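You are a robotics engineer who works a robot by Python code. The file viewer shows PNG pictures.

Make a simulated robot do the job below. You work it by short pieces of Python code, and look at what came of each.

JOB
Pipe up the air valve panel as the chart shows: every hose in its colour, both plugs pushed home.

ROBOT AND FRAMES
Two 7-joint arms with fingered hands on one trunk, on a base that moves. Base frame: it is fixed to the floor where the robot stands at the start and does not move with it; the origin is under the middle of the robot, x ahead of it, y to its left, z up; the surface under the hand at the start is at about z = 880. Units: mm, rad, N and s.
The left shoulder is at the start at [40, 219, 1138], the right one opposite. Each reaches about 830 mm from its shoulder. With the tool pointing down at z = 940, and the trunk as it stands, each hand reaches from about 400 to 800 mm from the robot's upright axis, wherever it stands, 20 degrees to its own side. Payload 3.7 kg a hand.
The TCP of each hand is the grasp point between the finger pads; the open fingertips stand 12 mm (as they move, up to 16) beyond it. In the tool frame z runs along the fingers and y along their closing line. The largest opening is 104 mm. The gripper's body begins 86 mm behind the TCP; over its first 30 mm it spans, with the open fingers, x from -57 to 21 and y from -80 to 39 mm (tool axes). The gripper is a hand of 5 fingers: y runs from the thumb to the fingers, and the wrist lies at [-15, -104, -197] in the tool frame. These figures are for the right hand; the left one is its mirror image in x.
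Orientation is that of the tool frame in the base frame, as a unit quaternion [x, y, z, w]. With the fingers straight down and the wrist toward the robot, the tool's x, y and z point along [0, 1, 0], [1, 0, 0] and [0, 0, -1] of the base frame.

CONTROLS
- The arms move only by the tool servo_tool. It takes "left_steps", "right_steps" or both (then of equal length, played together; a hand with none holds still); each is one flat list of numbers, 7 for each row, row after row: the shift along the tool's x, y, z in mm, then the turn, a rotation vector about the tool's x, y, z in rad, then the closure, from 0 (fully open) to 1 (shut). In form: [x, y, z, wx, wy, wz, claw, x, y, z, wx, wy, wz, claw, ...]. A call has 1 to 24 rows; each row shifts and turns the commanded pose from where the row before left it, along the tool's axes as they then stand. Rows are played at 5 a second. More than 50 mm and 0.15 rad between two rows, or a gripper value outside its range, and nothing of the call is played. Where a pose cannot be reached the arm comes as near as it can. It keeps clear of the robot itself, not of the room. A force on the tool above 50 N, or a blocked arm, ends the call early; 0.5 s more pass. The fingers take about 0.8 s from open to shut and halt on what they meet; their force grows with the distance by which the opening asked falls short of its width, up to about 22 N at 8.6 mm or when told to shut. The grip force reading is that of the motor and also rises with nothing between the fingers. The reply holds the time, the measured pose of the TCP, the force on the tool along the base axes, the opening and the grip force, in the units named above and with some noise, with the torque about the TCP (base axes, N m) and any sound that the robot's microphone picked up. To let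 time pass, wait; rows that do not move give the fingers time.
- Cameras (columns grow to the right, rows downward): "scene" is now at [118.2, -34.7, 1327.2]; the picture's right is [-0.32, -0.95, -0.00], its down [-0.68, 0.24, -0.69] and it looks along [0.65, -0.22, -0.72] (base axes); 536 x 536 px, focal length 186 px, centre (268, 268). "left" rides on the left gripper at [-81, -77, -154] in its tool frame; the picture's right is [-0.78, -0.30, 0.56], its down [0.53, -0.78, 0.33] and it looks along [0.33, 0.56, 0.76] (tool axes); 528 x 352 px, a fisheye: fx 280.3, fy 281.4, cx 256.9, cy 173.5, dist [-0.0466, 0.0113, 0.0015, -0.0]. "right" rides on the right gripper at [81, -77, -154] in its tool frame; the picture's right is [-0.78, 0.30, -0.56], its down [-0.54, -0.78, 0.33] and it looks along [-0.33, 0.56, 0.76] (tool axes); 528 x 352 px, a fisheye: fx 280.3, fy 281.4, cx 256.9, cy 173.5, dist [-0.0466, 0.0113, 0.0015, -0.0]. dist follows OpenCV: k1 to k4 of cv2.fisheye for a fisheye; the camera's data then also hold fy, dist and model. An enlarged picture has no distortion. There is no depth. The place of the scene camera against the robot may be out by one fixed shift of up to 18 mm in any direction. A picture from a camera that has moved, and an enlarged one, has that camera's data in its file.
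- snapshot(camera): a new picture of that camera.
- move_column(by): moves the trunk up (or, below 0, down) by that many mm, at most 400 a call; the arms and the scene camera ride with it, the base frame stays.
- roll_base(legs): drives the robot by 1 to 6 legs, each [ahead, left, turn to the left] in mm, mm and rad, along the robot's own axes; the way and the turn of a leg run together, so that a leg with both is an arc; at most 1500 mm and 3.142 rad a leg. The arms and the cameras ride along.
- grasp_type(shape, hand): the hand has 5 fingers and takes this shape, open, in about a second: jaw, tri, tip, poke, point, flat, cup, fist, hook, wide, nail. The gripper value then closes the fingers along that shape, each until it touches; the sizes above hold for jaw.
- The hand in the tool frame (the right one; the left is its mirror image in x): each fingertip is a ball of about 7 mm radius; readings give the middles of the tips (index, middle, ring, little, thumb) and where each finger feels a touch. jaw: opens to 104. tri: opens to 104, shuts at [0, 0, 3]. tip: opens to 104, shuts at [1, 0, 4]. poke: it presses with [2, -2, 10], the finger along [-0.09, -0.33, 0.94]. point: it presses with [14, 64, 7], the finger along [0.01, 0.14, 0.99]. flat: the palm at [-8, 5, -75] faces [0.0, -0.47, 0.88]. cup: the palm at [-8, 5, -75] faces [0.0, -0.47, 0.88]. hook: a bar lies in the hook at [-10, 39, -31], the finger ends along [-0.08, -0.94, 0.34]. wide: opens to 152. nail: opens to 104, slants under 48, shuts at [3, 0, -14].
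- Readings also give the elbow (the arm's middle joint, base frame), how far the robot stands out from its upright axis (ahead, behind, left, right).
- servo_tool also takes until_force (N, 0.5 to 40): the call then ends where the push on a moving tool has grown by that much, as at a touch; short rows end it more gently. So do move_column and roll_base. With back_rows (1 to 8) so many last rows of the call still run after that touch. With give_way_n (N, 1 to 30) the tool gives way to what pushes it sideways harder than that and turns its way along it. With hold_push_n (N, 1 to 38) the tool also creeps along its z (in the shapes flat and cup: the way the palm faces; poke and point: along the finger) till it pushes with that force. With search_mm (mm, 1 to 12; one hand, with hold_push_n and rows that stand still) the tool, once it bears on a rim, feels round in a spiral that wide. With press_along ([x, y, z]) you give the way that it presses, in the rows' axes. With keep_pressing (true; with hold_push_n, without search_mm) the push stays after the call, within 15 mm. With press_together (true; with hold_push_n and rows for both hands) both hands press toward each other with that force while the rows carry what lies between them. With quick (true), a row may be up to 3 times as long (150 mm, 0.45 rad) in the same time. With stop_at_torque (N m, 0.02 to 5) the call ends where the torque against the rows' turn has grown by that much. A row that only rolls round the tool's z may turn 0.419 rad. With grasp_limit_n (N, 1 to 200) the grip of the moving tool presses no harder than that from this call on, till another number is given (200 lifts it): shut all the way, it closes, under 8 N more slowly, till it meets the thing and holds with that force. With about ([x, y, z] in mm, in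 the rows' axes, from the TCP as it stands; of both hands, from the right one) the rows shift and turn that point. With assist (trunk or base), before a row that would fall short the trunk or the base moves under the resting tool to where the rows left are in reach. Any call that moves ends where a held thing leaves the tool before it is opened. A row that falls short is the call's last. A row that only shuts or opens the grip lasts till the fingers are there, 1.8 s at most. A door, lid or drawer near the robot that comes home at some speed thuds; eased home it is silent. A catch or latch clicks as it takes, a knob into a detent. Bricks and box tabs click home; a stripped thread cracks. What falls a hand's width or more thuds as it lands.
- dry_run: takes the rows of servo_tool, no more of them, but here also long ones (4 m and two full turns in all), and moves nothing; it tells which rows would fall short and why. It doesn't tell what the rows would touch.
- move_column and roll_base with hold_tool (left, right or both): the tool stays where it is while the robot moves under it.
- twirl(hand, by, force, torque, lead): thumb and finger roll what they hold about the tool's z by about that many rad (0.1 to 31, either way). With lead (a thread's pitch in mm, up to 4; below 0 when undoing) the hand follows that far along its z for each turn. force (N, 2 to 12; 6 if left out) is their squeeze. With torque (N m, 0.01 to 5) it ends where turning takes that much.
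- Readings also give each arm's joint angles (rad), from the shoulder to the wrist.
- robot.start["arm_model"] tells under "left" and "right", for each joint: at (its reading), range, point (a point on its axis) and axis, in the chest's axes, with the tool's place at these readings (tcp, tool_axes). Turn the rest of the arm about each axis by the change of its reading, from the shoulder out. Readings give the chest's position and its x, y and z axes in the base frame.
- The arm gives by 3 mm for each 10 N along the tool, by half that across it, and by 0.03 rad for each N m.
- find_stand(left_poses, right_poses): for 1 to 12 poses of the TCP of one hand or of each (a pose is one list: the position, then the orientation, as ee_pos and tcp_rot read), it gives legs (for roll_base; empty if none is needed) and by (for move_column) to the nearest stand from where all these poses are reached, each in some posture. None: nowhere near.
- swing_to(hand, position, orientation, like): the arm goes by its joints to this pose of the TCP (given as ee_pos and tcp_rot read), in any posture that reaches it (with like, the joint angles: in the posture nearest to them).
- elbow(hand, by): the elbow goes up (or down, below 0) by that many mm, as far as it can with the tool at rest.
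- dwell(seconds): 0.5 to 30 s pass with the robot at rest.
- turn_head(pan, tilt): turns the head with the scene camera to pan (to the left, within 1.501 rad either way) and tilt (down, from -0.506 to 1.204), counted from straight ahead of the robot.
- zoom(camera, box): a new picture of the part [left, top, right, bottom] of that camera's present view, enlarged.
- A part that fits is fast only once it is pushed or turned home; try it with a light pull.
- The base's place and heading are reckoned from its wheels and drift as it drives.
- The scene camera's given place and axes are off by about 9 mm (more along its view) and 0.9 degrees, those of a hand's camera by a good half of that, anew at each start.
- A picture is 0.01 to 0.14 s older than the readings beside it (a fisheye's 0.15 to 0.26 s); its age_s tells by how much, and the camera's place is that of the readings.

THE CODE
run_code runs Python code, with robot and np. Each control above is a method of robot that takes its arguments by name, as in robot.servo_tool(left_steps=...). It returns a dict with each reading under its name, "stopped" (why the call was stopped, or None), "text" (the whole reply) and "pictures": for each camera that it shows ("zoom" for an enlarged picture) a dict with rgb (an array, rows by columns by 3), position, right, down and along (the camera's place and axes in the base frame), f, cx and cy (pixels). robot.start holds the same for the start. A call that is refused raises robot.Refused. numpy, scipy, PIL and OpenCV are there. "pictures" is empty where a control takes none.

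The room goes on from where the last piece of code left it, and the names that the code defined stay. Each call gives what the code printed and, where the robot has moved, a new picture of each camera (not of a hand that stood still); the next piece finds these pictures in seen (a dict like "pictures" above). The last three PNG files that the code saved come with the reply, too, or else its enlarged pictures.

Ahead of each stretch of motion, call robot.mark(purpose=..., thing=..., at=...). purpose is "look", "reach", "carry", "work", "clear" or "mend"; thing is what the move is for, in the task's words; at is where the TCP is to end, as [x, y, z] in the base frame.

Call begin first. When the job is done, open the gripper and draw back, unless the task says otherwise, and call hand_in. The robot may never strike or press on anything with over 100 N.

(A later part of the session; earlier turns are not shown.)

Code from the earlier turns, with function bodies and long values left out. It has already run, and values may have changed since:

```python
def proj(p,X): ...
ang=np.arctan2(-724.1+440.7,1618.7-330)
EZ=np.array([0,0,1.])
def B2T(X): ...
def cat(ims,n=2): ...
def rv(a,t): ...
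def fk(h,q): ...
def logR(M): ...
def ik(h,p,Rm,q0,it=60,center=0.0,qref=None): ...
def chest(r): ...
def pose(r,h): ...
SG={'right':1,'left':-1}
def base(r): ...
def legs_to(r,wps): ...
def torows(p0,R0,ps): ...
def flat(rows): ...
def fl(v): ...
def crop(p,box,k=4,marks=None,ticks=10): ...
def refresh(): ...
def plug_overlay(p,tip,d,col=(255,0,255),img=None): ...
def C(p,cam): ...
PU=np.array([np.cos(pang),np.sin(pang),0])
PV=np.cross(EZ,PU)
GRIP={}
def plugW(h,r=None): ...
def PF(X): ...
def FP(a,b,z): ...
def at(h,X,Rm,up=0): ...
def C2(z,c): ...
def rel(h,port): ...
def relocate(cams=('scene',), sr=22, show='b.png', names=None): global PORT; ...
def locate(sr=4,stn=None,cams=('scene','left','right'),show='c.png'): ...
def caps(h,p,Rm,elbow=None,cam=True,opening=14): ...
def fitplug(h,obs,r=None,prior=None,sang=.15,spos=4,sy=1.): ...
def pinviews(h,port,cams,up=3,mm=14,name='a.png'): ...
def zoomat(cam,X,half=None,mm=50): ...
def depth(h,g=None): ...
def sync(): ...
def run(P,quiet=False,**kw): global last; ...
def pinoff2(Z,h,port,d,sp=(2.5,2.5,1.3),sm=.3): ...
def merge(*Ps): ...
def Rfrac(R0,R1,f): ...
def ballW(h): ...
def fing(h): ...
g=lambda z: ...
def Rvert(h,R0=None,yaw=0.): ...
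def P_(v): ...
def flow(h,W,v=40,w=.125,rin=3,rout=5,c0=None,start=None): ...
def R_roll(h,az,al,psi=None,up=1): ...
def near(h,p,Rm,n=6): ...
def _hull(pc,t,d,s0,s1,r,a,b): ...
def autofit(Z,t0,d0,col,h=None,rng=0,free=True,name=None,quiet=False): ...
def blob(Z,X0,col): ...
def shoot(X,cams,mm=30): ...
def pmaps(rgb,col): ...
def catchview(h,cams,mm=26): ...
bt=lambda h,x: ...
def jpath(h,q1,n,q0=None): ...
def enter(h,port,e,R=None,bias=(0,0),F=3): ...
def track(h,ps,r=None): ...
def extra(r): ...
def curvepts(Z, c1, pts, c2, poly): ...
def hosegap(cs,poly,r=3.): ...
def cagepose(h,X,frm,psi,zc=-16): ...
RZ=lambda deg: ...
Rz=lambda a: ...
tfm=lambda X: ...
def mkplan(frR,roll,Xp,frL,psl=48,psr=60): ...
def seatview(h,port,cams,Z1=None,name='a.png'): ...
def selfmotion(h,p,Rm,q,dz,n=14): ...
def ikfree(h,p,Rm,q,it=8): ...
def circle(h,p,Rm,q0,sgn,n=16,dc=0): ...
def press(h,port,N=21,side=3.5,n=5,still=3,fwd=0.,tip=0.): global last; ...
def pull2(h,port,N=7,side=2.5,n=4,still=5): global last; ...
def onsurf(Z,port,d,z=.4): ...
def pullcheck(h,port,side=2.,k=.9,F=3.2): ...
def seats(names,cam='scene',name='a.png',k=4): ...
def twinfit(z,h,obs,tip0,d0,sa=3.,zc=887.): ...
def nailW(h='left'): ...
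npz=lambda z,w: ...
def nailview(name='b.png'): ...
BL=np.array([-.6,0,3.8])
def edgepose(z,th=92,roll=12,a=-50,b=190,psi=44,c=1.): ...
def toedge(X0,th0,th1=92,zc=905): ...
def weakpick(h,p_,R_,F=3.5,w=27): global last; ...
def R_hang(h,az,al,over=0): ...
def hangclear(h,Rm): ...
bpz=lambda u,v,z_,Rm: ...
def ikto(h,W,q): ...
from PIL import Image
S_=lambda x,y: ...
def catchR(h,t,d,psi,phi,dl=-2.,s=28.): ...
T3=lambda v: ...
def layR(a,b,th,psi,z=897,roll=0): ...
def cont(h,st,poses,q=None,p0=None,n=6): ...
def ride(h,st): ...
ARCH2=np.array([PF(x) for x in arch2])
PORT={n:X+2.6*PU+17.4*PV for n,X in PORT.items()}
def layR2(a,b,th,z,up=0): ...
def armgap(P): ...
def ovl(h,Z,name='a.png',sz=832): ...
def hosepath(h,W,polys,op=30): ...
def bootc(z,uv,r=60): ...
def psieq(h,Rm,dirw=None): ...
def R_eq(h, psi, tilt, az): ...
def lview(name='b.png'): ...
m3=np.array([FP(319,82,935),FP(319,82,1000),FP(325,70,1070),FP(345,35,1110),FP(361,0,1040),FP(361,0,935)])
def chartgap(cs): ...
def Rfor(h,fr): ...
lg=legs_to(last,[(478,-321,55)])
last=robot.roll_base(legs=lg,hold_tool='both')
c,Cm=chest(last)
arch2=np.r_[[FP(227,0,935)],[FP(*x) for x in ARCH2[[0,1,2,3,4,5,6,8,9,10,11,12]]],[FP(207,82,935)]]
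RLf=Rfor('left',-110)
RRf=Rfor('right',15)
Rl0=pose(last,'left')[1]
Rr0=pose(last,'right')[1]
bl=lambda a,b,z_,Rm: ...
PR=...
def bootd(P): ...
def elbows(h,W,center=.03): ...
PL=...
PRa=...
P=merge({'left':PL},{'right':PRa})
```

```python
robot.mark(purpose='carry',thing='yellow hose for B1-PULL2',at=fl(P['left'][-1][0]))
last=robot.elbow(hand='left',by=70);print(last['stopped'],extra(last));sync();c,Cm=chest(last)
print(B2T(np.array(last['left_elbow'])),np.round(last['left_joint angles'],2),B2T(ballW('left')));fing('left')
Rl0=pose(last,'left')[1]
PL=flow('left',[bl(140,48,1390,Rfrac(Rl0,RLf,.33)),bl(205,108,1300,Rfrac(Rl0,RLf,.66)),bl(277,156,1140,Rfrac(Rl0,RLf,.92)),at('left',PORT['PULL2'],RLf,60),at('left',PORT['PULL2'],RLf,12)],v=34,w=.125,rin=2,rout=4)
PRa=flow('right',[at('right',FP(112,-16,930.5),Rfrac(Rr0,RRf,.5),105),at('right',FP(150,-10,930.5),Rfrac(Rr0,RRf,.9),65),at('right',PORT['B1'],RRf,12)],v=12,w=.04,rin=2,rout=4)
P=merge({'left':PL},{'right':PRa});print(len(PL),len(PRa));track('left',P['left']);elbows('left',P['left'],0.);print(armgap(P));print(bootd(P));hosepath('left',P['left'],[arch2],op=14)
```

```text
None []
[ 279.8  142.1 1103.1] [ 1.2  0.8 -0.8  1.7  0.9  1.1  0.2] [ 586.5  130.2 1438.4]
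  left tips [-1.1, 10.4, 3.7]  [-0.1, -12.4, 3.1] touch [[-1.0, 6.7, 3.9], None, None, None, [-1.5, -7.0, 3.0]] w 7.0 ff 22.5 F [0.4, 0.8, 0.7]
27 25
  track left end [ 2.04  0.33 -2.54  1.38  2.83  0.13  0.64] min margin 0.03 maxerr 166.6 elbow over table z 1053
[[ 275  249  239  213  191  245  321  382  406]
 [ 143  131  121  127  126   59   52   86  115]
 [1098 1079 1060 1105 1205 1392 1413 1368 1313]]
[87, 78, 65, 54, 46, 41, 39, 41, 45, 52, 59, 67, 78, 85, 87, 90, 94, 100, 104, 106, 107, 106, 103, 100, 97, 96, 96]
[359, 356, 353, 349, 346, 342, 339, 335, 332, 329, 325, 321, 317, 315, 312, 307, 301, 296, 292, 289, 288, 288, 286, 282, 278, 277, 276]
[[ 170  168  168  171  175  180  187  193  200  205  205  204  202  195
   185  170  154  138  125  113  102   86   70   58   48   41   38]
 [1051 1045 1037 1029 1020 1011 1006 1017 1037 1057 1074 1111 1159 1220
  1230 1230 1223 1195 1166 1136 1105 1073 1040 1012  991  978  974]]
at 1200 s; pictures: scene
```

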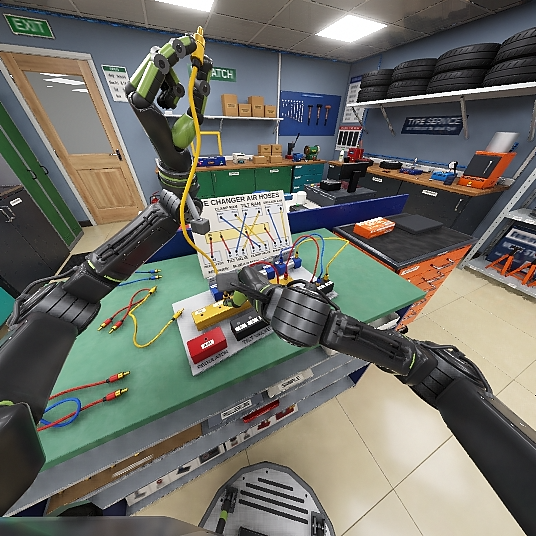

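```python
q0=np.array(last['left_joint angles']);Wt=at('left',PORT['PULL2'],RLf,130)
for seed in([1.1,.35,-.8,1.3,.6,-1.,.9],[1.25,.4,-1.,1.3,.8,-1.,.7]):
    q1,e,er=ik('left',Cm.T@(Wt[0]-c),Cm.T@Wt[1],np.array(seed),it=60,center=0.);print(np.round(q1,2),e,B2T(c+Cm@fk('left',q1)[2][3]))
    J=jpath('left',q1,8);print([PF(a+b@BL).round().astype(int).tolist() for a,b,_ in J]);print([np.round(-(b@GRIP['left'][1])@np.c_[PU,PV,EZ],1).tolist() for a,b,_ in J])
```

```text
[ 1.1  0.4 -0.6  1.4  0.8 -1.2  1.2] 5.752431382762422e-06 [ 385.5  131.3 1068.2]
[[154, 38, 1430], [210, 70, 1407], [258, 102, 1371], [293, 132, 1324], [316, 155, 1269], [325, 170, 1209], [321, 174, 1148], [304, 168, 1092]]
[[-0.6, -0.5, -0.6], [-0.7, -0.6, -0.3], [-0.8, -0.7, -0.0], [-0.7, -0.6, 0.3], [-0.6, -0.6, 0.6], [-0.4, -0.4, 0.8], [-0.2, -0.2, 0.9], [0.0, 0.0, 1.0]]
[ 1.2  0.5 -0.8  1.4  0.8 -1.1  1.3] 5.283008139914842e-06 [ 367.2  141.2 1088.7]
[[154, 37, 1428], [211, 67, 1403], [259, 98, 1365], [295, 125, 1317], [317, 147, 1262], [326, 162, 1204], [321, 169, 1146], [304, 168, 1092]]
[[-0.6, -0.5, -0.6], [-0.7, -0.6, -0.3], [-0.8, -0.6, -0.0], [-0.7, -0.6, 0.3], [-0.6, -0.5, 0.6], [-0.4, -0.4, 0.8], [-0.2, -0.2, 1.0], [0.0, 0.0, 1.0]]
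at 1200 s; pictures: none, as the robot has not moved
```

```python
J=jpath('left',q1,8);sh=[(-14,-4,-14),(-24,-8,-20),(-30,-10,-22),(-32,-10,-20),(-30,-8,-16),(-22,-5,-10),(-12,-2,-4),(0,0,0)]
Wp=[(a+s_[0]*PU+s_[1]*PV+s_[2]*EZ,b,1.) for (a,b,_),s_ in zip(J,sh)]
PL=flow('left',Wp[1::2]+[at('left',PORT['PULL2'],RLf,12)],v=36,w=.125,rin=2,rout=4)
PRa=flow('right',[at('right',FP(122,-16,930.5),Rfrac(Rr0,RRf,.5),112),at('right',FP(152,-10,930.5),Rfrac(Rr0,RRf,.9),70),at('right',PORT['B1'],RRf,12)],v=13,w=.04,rin=1,rout=4)
P=merge({'left':PL},{'right':PRa});print(len(PL),len(PRa));track('left',P['left']);elbows('left',P['left'],0.);print(armgap(P));print(bootd(P));hosepath('left',P['left'],[arch2,m3],op=14)
rows=torows(*pose(last,'left'),P['left']);print(robot.dry_run(left_steps=flat(rows[:24]))['text'][:300])
```

```text
29 24
  track left end [ 0.89  0.38 -0.54  1.35  0.65 -1.03  1.13] min margin 0.73 maxerr 0.0 elbow over table z 1003
[[ 278  268  261  269  335  364  382  402  397  384]
 [ 144  142  142  142  120  116  118  123  111   93]
 [1100 1101 1106 1100 1030 1026 1037 1056 1030  996]]
[86, 86, 88, 88, 88, 87, 87, 87, 88, 89, 92, 95, 99, 105, 113, 121, 130, 131, 127, 120, 115, 112, 109, 107, 108, 110, 113, 109, 108]
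[357, 350, 343, 336, 331, 326, 322, 318, 315, 312, 310, 307, 306, 307, 308, 309, 310, 309, 308, 309, 308, 307, 303, 297, 289, 282, 278, 277, 276]
[[ 169  165  162  159  158  157  156  155  153  151  149  148  144  139
   135  131  129  127  127  127  126  121  112   97   77   60   49   41
    38]
 [ 278  276  273  272  272  272  267  253  240  226  212  197  183  169
   157  146  136  125  116  107   99   91   83   77   72   66   64   64
    64]
 [1052 1051 1051 1052 1053 1055 1056 1055 1054 1049 1035  996  983  979
   979  980  982  985  992 1000 1008 1013 1013 1004  989  974  963  958
   956]]
every row is in reach
left fingertips at the last pose, as now bent (base frame): [[1162.0, -286.0, 1079.0], [1110.0, -276.0, 1116.0], [1094.0, -271.0, 1110.0], [1083.0, -267.0, 1105.0], [1152.0, -305.0, 1079.0]]
at 1200 s; pictures: scene
```

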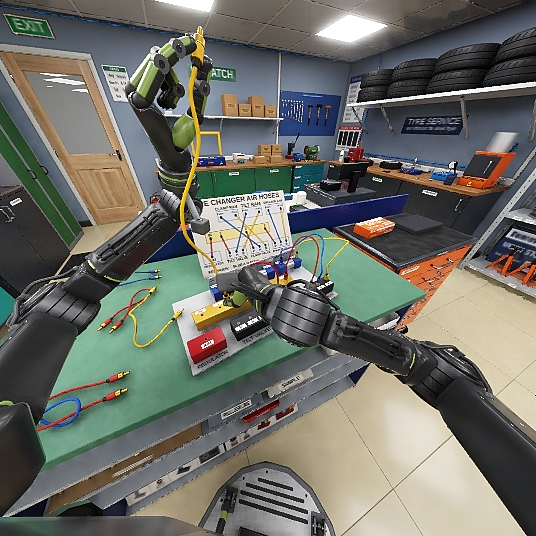

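```python
PL=flow('left',Wp[1::2][:-1]+[at('left',PORT['PULL2'],RLf,95)],v=38,w=.13,rin=2,rout=4)
PRa=flow('right',[at('right',FP(122,-16,930.5),Rfrac(Rr0,RRf,.5),112),at('right',FP(158,-6,930.5),RRf,60)],v=13,w=.04,rin=1,rout=4)
P=merge({'left':PL},{'right':PRa});print(len(PL),len(PRa),max(bootd(P)),min(armgap(P)));track('left',P['left'])
robot.mark(purpose='carry',thing='yellow hose for B1-PULL2',at=fl(P['left'][-1][0]))
run(P);fing('left');fing('right');print(B2T(np.array(last['left_elbow'])),np.round(last['left_joint angles'],2));refresh()
z=zoomat('scene',FP(220,70,1070),mm=190);Image.fromarray(z['rgb']).resize((1000,1000),Image.LANCZOS).save('a.png')
```

```text
23 21 356 86
  track left end [ 1.03  0.37 -0.5   1.37  0.68 -1.21  1.14] min margin 0.77 maxerr 0.0 elbow over table z 1028
   left err [2.5 0.3 1.4] rot 0.006
   right err [ 2.5 -2.7 -0.2] rot 0.005
  left tips [-1.1, 10.4, 3.7]  [-0.1, -12.4, 3.1] touch [[-0.7, 6.4, 4.1], None, None, None, [0.5, -6.8, 3.2]] w 6.7 ff 22.4 F [0.0, 0.9, -0.8]
  right tips [2.0, 10.6, 4.0]  [0.9, -11.7, 1.8] touch [[1.0, 6.5, 2.9], None, None, None, [0.7, -7.0, 3.5]] w 8.7 ff 22.1 F [-0.4, -0.6, 0.0]
[ 400.8  108.8 1031.9] [ 1.   0.3 -0.4  1.4  0.6 -1.2  1.1]
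at 1206 s; pictures: scene, right, left, a.png
```

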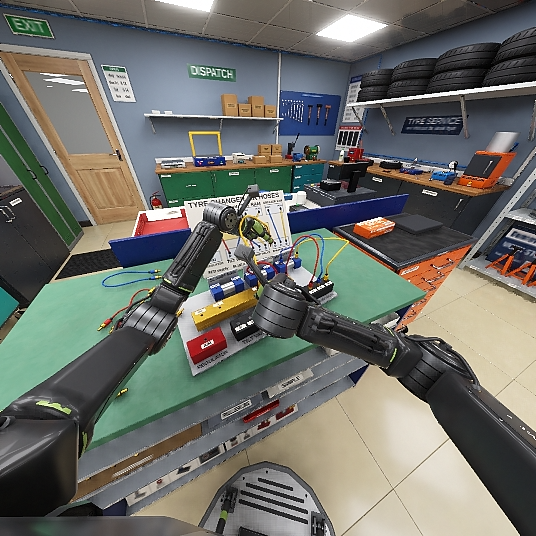

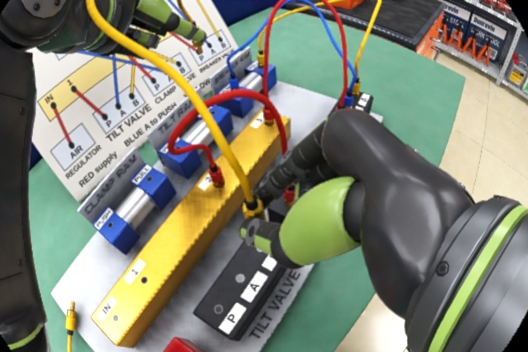

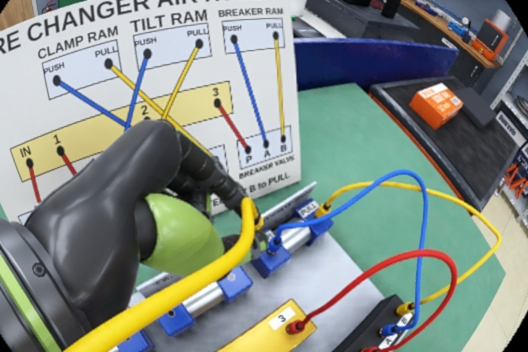

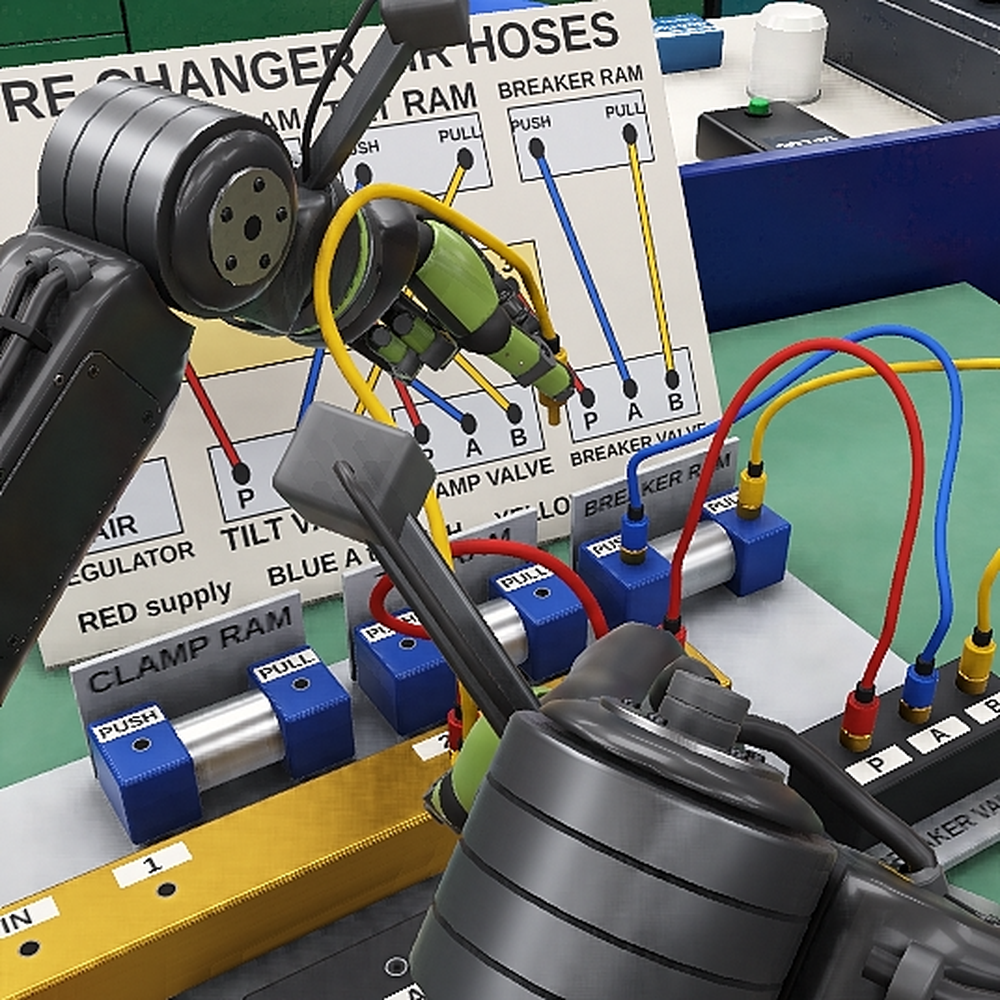

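```python
X=plugW('left')[0]-25*plugW('left')[1];Zl={'scene':zoomat('scene',X,mm=32),'right':zoomat('right',X,mm=32),'left':zoomat('left',X,mm=28)};ovl('left',Zl,'a.png')
X=plugW('right')[0]-25*plugW('right')[1];Zr={'right':zoomat('right',X,mm=28)}
cat([crop(g(dict(z,rgb=np.array(plug_overlay(C2(z,k),*plugW(k),col=(0,255,255))))),(0,0,520,520),2,ticks=20) for k,z in(('left',Zl['left']),('right',Zr['right']))],2).resize((1872,936)).save('b.png')
```

```text
at 1206 s; pictures: a.png, b.png
```

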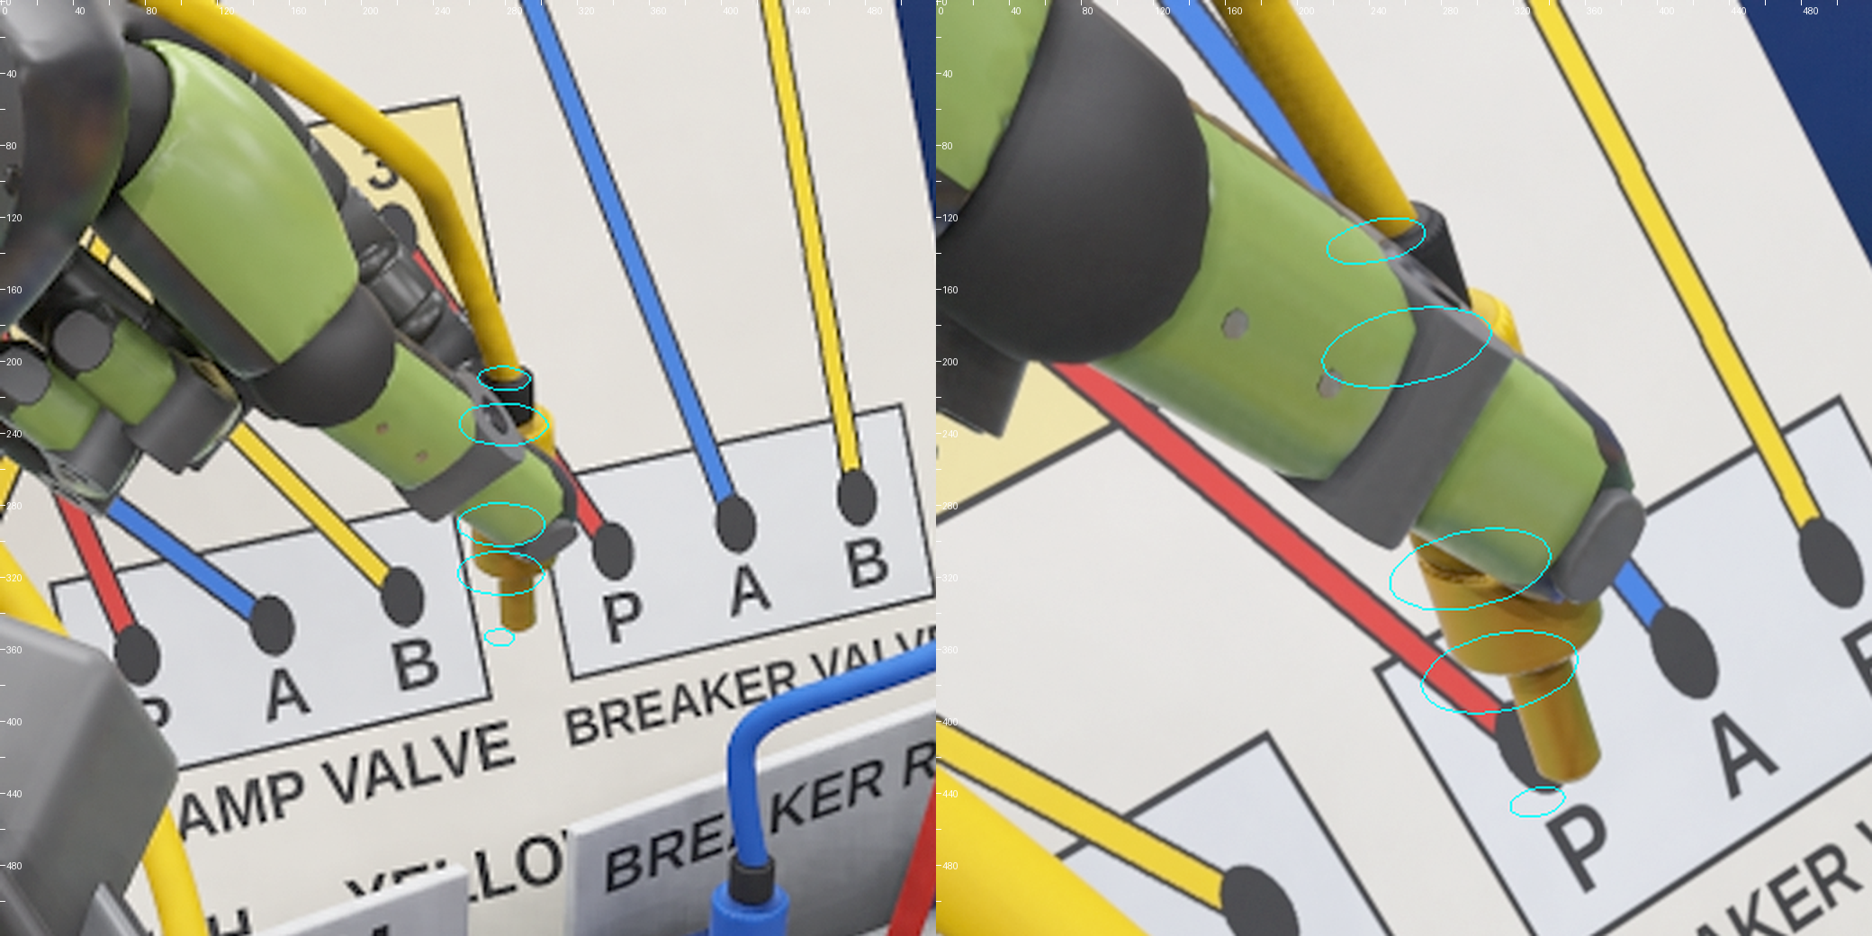

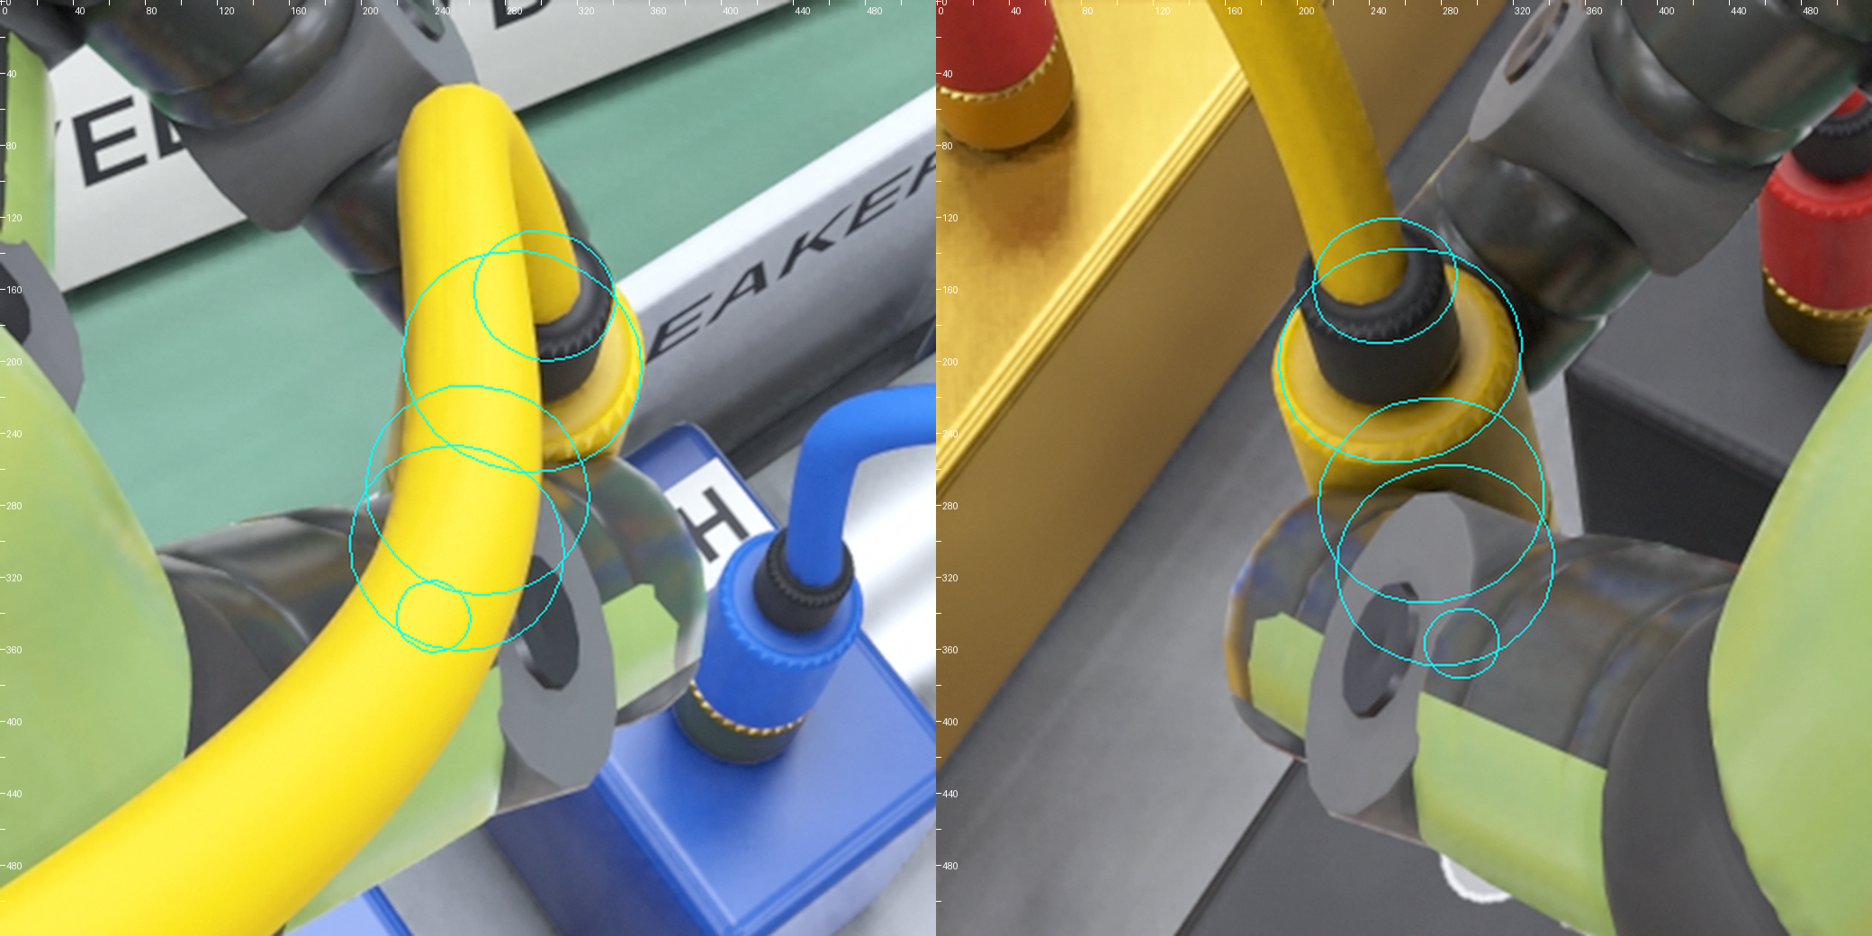

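```python
fitplug('left',[(Zl['scene'],'scene',47,(281.5,210)),(Zl['scene'],'scene',0,(288,346)),(Zl['right'],'right',47,(254,127)),(Zl['right'],'right',0,(352,424)),(Zl['left'],'left',47,(303,163))],sy=1.5,spos=3,sang=.15);depth('left')
fitplug('right',[(Zr['right'],'right',47,(243,159)),(Zr['right'],'right',40,(257,197))],sy=1.5,spos=3,sang=.1);depth('right')
RLf=Rvert('left');RRf=Rvert('right')
PL=flow('left',[at('left',PORT['PULL2'],RLf,35),at('left',PORT['PULL2'],RLf,4.5)],v=18,rin=1,rout=4);PRa=flow('right',[at('right',PORT['B1'],RRf,20)],v=8,rin=1,rout=3)
P=merge({'left':PL},{'right':PRa});elbows('left',P['left'],0.)
robot.mark(purpose='carry',thing='yellow hose for B1-PULL2',at=fl(P['left'][-1][0]))
run(P);fing('left');fing('right');print(B2T(np.array(last['left_elbow'])));rel('left','PULL2')
Zp=pinviews('left','PULL2',('scene','right'),up=4)
```

```text
left tip [18.8  0.9 26.9] centre [-0.8 -1.7  4.4] y0 -0.6 psi 41.0 side 4.9 res/sigma [ 0.5 -0.5  1.7  0.4 -1.1  0.  -1.7  0.6  0.8  0.7]
   left depth offset 0.5 (+ is outward), grip 30.1 from tip, y -1.7
right tip [-20.1   0.1  25.8] centre [ 0.1 -0.5  3.6] y0 -0.4 psi 42.3 side 1.1 res/sigma [ 0.2  0.1 -0.2 -0.2]
   right depth offset -0.5 (+ is outward), grip 30.2 from tip, y -0.5
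[[ 402  400  396]
 [ 109  103   96]
 [1029 1019 1005]]
   left err [ 0.3 -1.6  0.9] rot 0.004
   right err [ 0.1  2.  -0.1] rot 0.004
  left tips [-1.1, 10.4, 3.7]  [-0.1, -12.4, 3.1] touch [[-1.1, 5.4, 4.3], None, None, None, [0.3, -7.4, 2.6]] w 6.7 ff 22.3 F [-0.9, 0.3, 0.1]
  right tips [1.8, 8.8, 3.8]  [-1.8, -10.2, 2.6] touch [[1.5, 8.6, 4.5], None, None, None, [-1.2, -5.3, 2.2]] w 6.6 ff 22.1 F [-0.4, -0.4, -0.7]
[ 392.8   89.8 1001.7]
   left PULL2 pin [ 0.1 -1.7  5.4] tilt -0.2 -0.0 F [-0.9  0.2  0.1]
at 1210 s; pictures: scene, right, left, a.png
```

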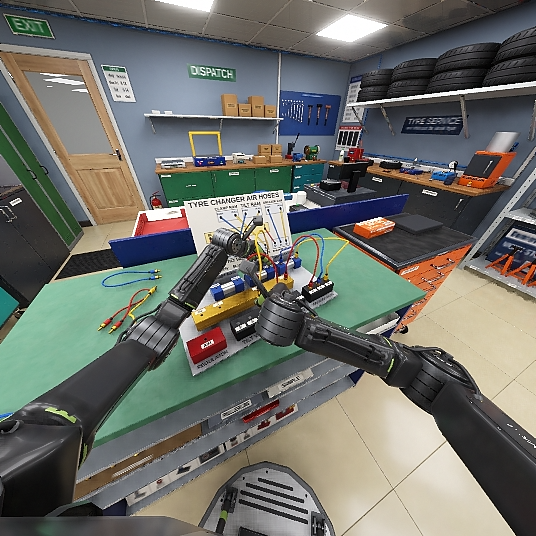

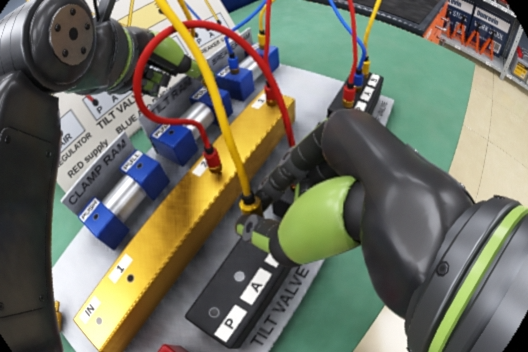

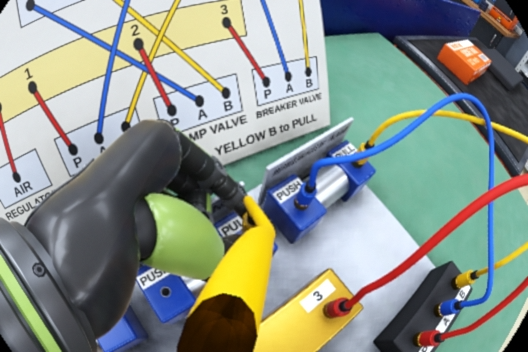

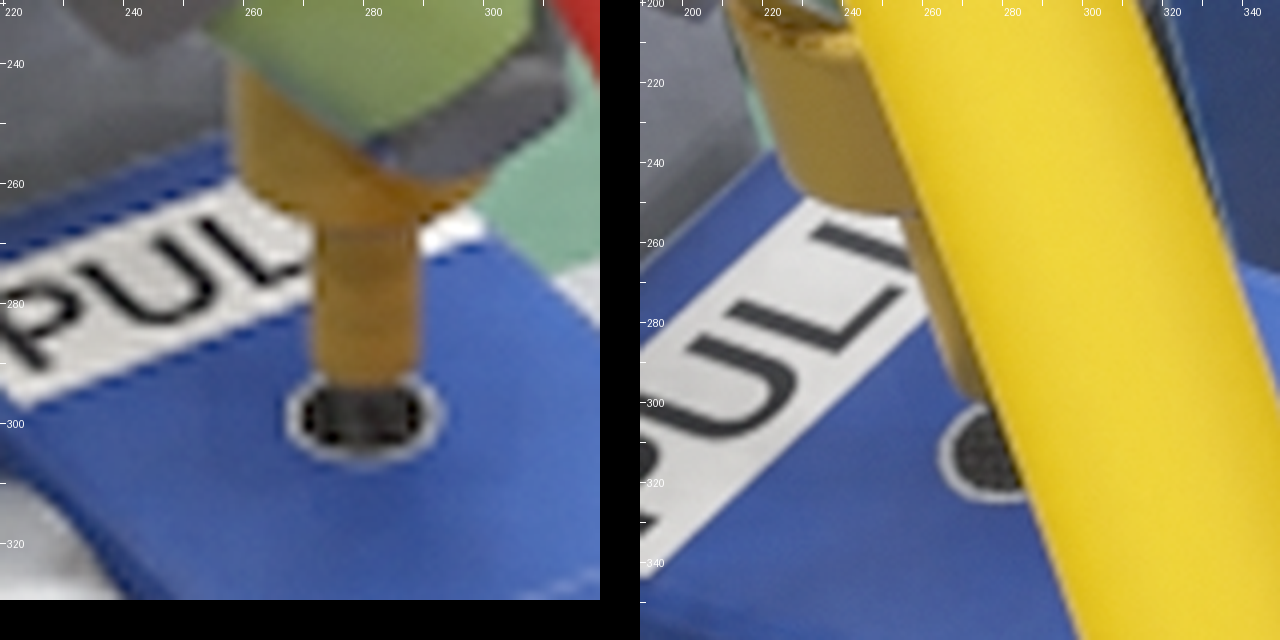

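```python
e=pinoff2(Zp,'left','PULL2',{'scene':((280.7,289),(280.5,299))})
e=pinoff2(Zp,'left','PULL2',{'right':((277,292),(280,312))})
e=pinoff2(Zp,'left','PULL2',{'scene':((280.7,289),(280.5,299)),'right':((277,292),(280,312))})
for k in Zp:
    pc=C(Zp[k],k);X=PORT['PULL2'];u0=proj(pc,X);print(k,u0,np.c_[proj(pc,X+PU)-u0,proj(pc,X+PV)-u0,proj(pc,X+EZ)-u0].round(2).tolist(),PF(pc['position']))
Zp2=pinviews('left','PULL2',('scene','right'),up=4)
```

```text
pin offset [-1.2 -1.9  5.1] model [ 0.1 -1.7  5.4] res/sig [-0.6 -0.1 -0.3  0.  -0.1] sd [0.8 1.2 1.1]
pin offset [-1.  -1.9  5.1] model [ 0.1 -1.7  5.4] res/sig [-0.4 -0.1 -0.3  0.  -0.1] sd [1.  1.2 1.1]
pin offset [-1.3 -2.2  5.3] model [ 0.1 -1.7  5.4] res/sig [-0.6 -0.2 -0.1  0.3 -0.1 -0.2  0.2] sd [0.8 1.1 1. ]
scene [278.1 300.1] [[2.63, -1.69, 0.04], [-0.99, -1.61, -2.49]] [ -13.5 -313.9 1368.7]
right [285.9 315.9] [[3.37, -4.23, -1.36], [-3.2, -1.47, -4.52]] [ 100.   -63.8 1150. ]
at 1210 s; pictures: a.png
```

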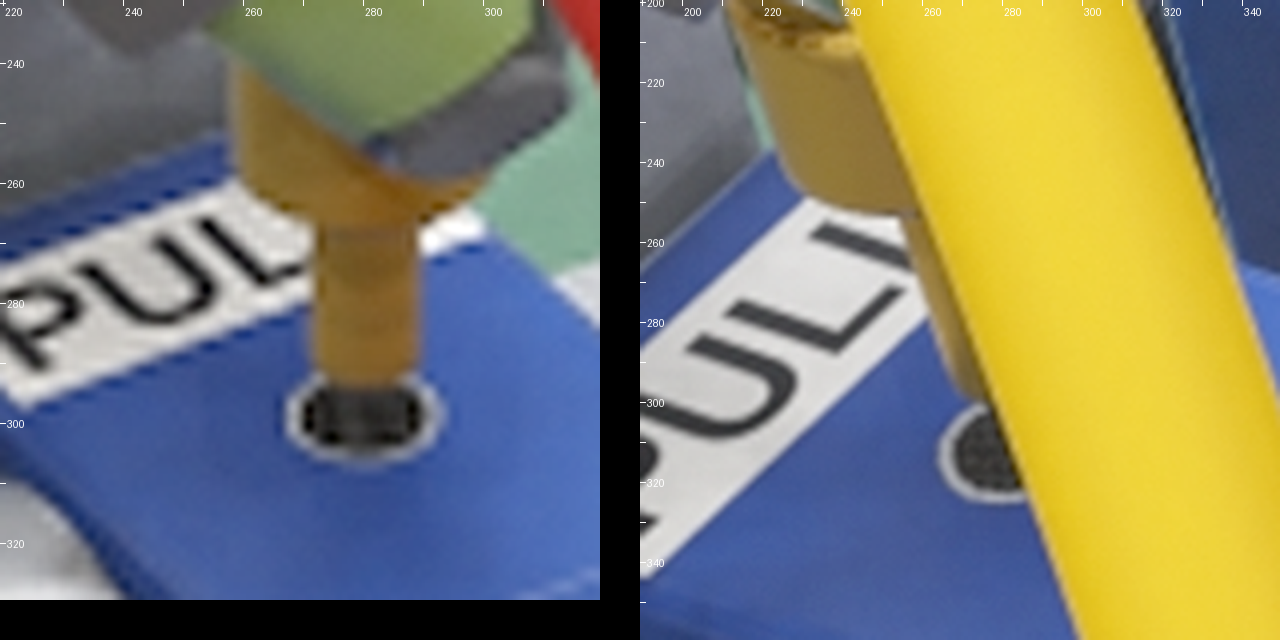

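```python
e2=enter('left','PULL2',e,bias=(.1,.4));Zp=pinviews('left','PULL2',('scene','right'),up=0)
```

```text
left PULL2 pin [ 0.9 -0.8  2. ] tilt -0.1 -0.1 F [ 0.2  0.3 -0.1]
  >> ["stopped in row 4 (left hand): the force on the tool changed by as much as was asked; the commanded pose now lies on the row's line, as far along as the tool got"]
   left PULL2 pin [-1.   1.6 -3.7] tilt -0.3 -0.0 F [ 0.9 -0.4  0.9]
  left tips [-1.1, 10.4, 3.7]  [-1.3, -11.4, 2.7] touch [[-1.5, 6.7, 4.3], None, None, [47.3, 10.0, -39.1], [0.0, -6.7, 3.1]] w 6.7 ff 22.2 F [0.9, -0.5, 0.9]
  thumb moved [-1.2  1.  -0.4]
at 1212 s; pictures: scene, left, a.png
```

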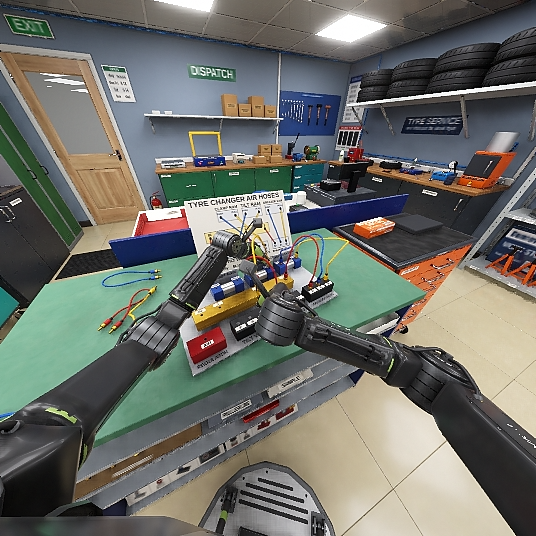

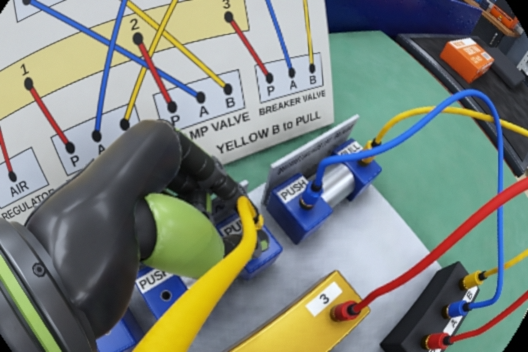

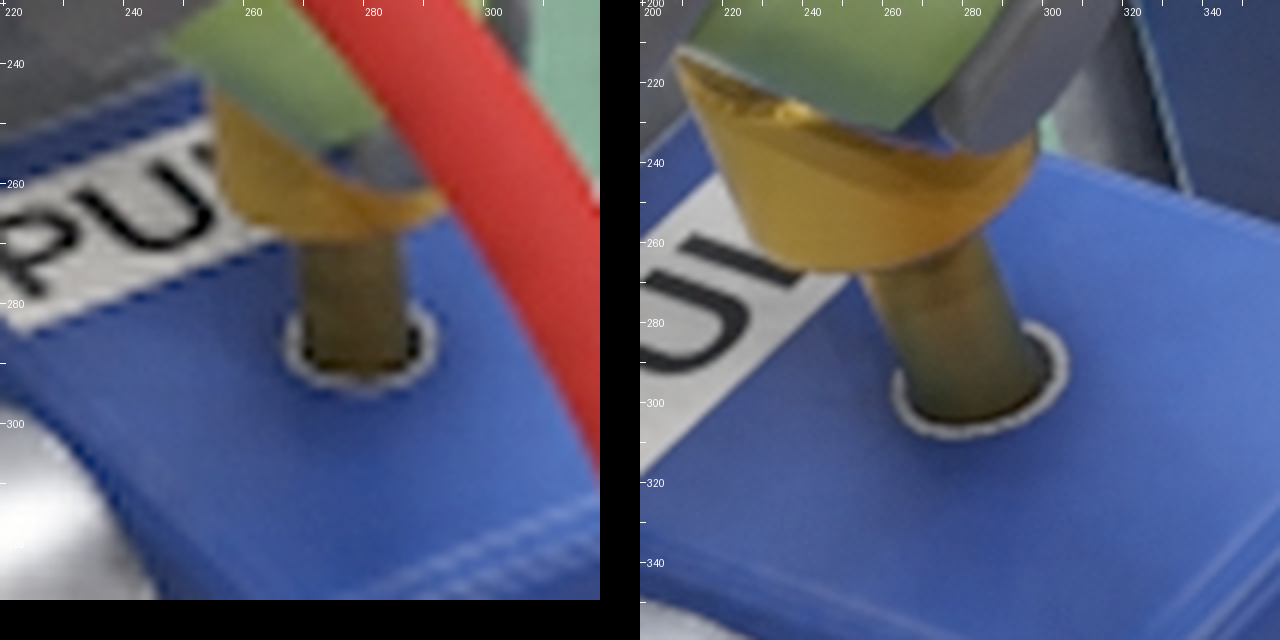

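```python
h='left';pp,RR=pose(last,h)
for x in list(last['left_fingertips'])+[last['left_touch'][3]]: print(np.round(x),PF(pp+RR@np.array(x)))
for yaw in(0,8,12,16):
    R2=RZ(yaw)@RR;p2=plugW(h)[0]-R2@GRIP[h][0]-10*EZ
    print(yaw,[PF(p2+R2@np.array(x)).round().astype(int).tolist() for x in last['left_fingertips'][1:4]+[last['left_touch'][3]]],round(hosegap(caps(h,p2,R2),arch2)),cont(h,(c,Cm),[(p2,R2)])[0])
z=zoomat('scene',FP(250,180,970),mm=70);zr=zoomat('right',FP(250,180,970),mm=70);cat([Image.fromarray(g(z)['rgb']).resize((900,900),Image.LANCZOS),Image.fromarray(g(zr)['rgb']).resize((900,900),Image.LANCZOS)],2).save('a.png')
```

```text
[-1. 10.  4.] [307.  181.5 956.5]
[  8.  -3. -57.] [259.5 188.5 997.5]
[ 25.  -4. -65.] [242.4 193.1 993.1]
[ 37.  -5. -71.] [229.7 195.8 989.7]
[ -1. -11.   3.] [299.2 161.3 959.3]
[ 47.  10. -39.] [246.1 203.  957.5]
0 [[260, 188, 988], [242, 193, 983], [230, 196, 980], [246, 203, 947]] 37 [0.74]
8 [[257, 182, 988], [240, 185, 983], [227, 186, 980], [242, 195, 947]] 22 [0.73]
12 [[256, 179, 988], [239, 180, 983], [226, 180, 980], [240, 191, 947]] 14 [0.73]
16 [[256, 176, 988], [238, 176, 983], [225, 175, 980], [239, 186, 947]] 5 [0.73]
at 1212 s; pictures: a.png
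```

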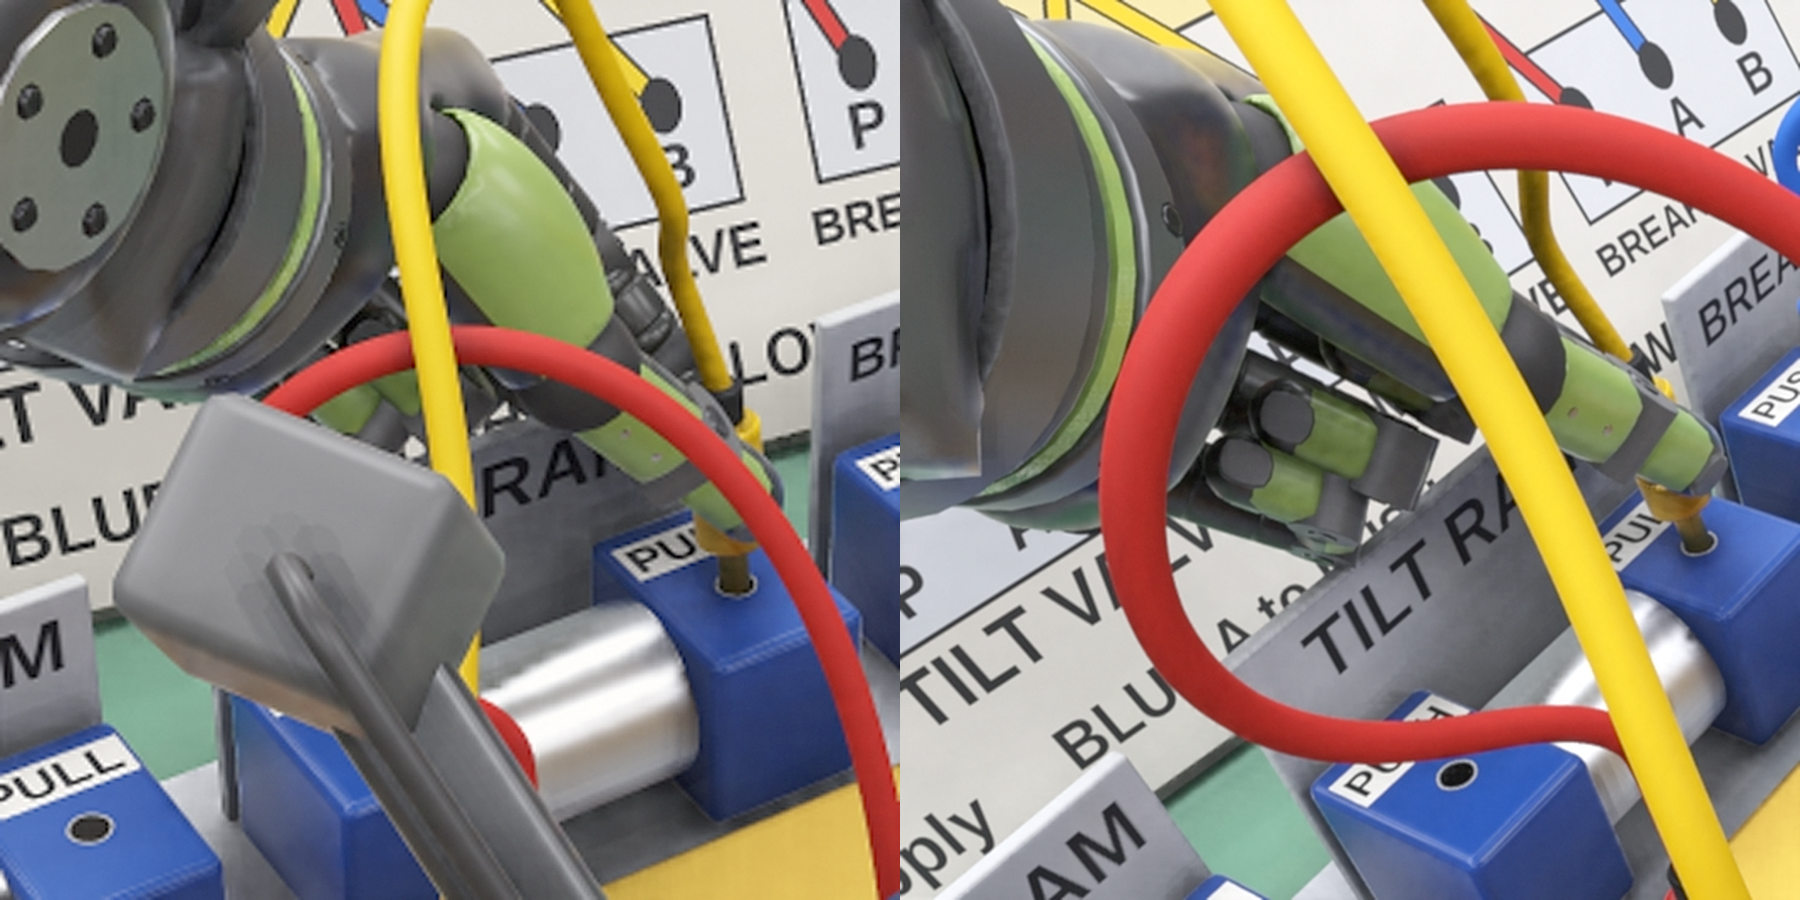

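```python
def retip(h,tip,yaw,dz,n=5,F=4):
    pp,RR=pose(last,h);Bt=np.array([.6*SG[h],-.5,3.8]);B_=pp+RR@Bt;tw,dw_=plugW(h);W=[]
    for f in np.arange(1,n+1)/n:
        R2=RZ(yaw*f)@RR@rv(np.array([0,1.,0]),-SG[h]*np.radians(tip)*f);W.append((B_-dz*f*EZ-R2@Bt,R2,1.))
    run({h:W},until_force=F);p2,R2=pose(last,h);GRIP[h]=(R2.T@(tw+(p2+R2@Bt-B_)[2]*EZ-p2),R2.T@dw_);fing(h);print('pitch',np.degrees(np.arcsin(-RR[2,2])).round(1),np.degrees(np.arcsin(-R2[2,2])).round(1))
robot.mark(purpose='work',thing='plug into PULL2',at=fl(pp-10*EZ))
retip('left',10,8,5);rel('left','PULL2');Zp=pinviews('left','PULL2',('scene','right'),up=0)
```

```text
left err [1.4 0.1 2.9] rot 0.007
  left tips [-1.1, 10.4, 3.7]  [-1.3, -11.4, 2.7] touch [[-0.6, 5.7, 4.3], None, None, None, [-0.8, -6.9, 3.4]] w 6.9 ff 21.9 F [2.2, -0.8, 4.1]
pitch 49.1 58.7
   left PULL2 pin [-1.   1.6 -5.9] tilt -0.3 -0.0 F [ 2.2 -0.7  4.1]
at 1214 s; pictures: scene, left, a.png
```

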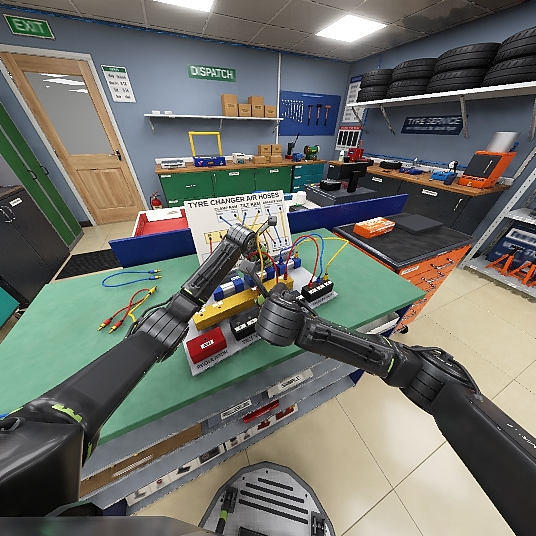

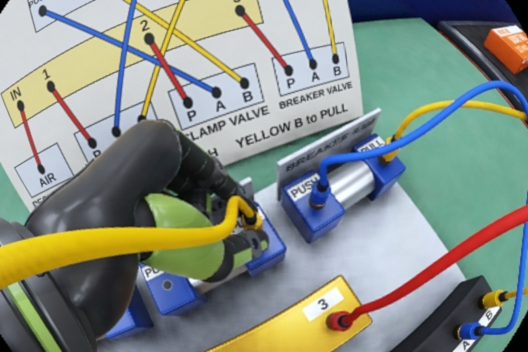

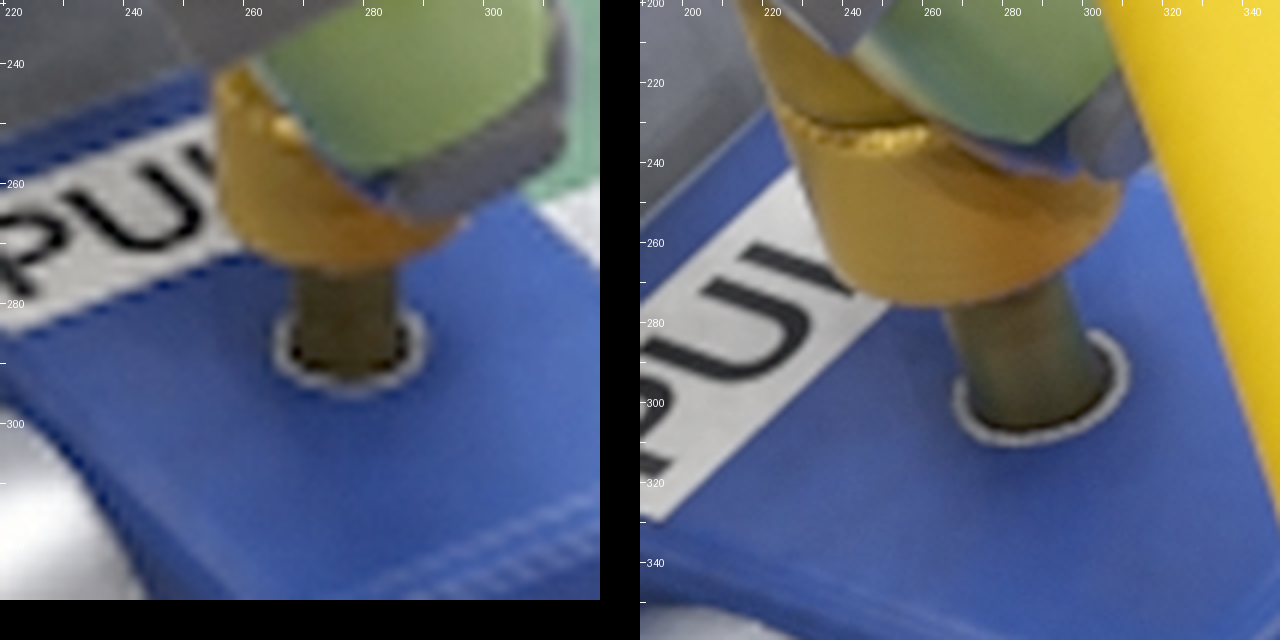

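```python
ok=press('left','PULL2',side=2.5,tip=2);print(ok);seatview('left','PULL2',('scene','right'))
```

```text
>> ['heard: snap']
   left PULL2 pin [ -2.5  -0.1 -15.1] tilt -2.0 1.0 F [ 1.4 -1.6 19.7]
  left tips [-1.3, 9.2, 2.7]  [-1.3, -11.4, 2.7] touch [[-1.6, 5.3, 4.6], None, [32.8, 20.3, -31.3], None, [-1.4, -7.4, 3.0]] w 7.6 ff 21.7 F [1.3, -1.7, 19.7]
True
at 1215 s; pictures: scene, left, a.png
```

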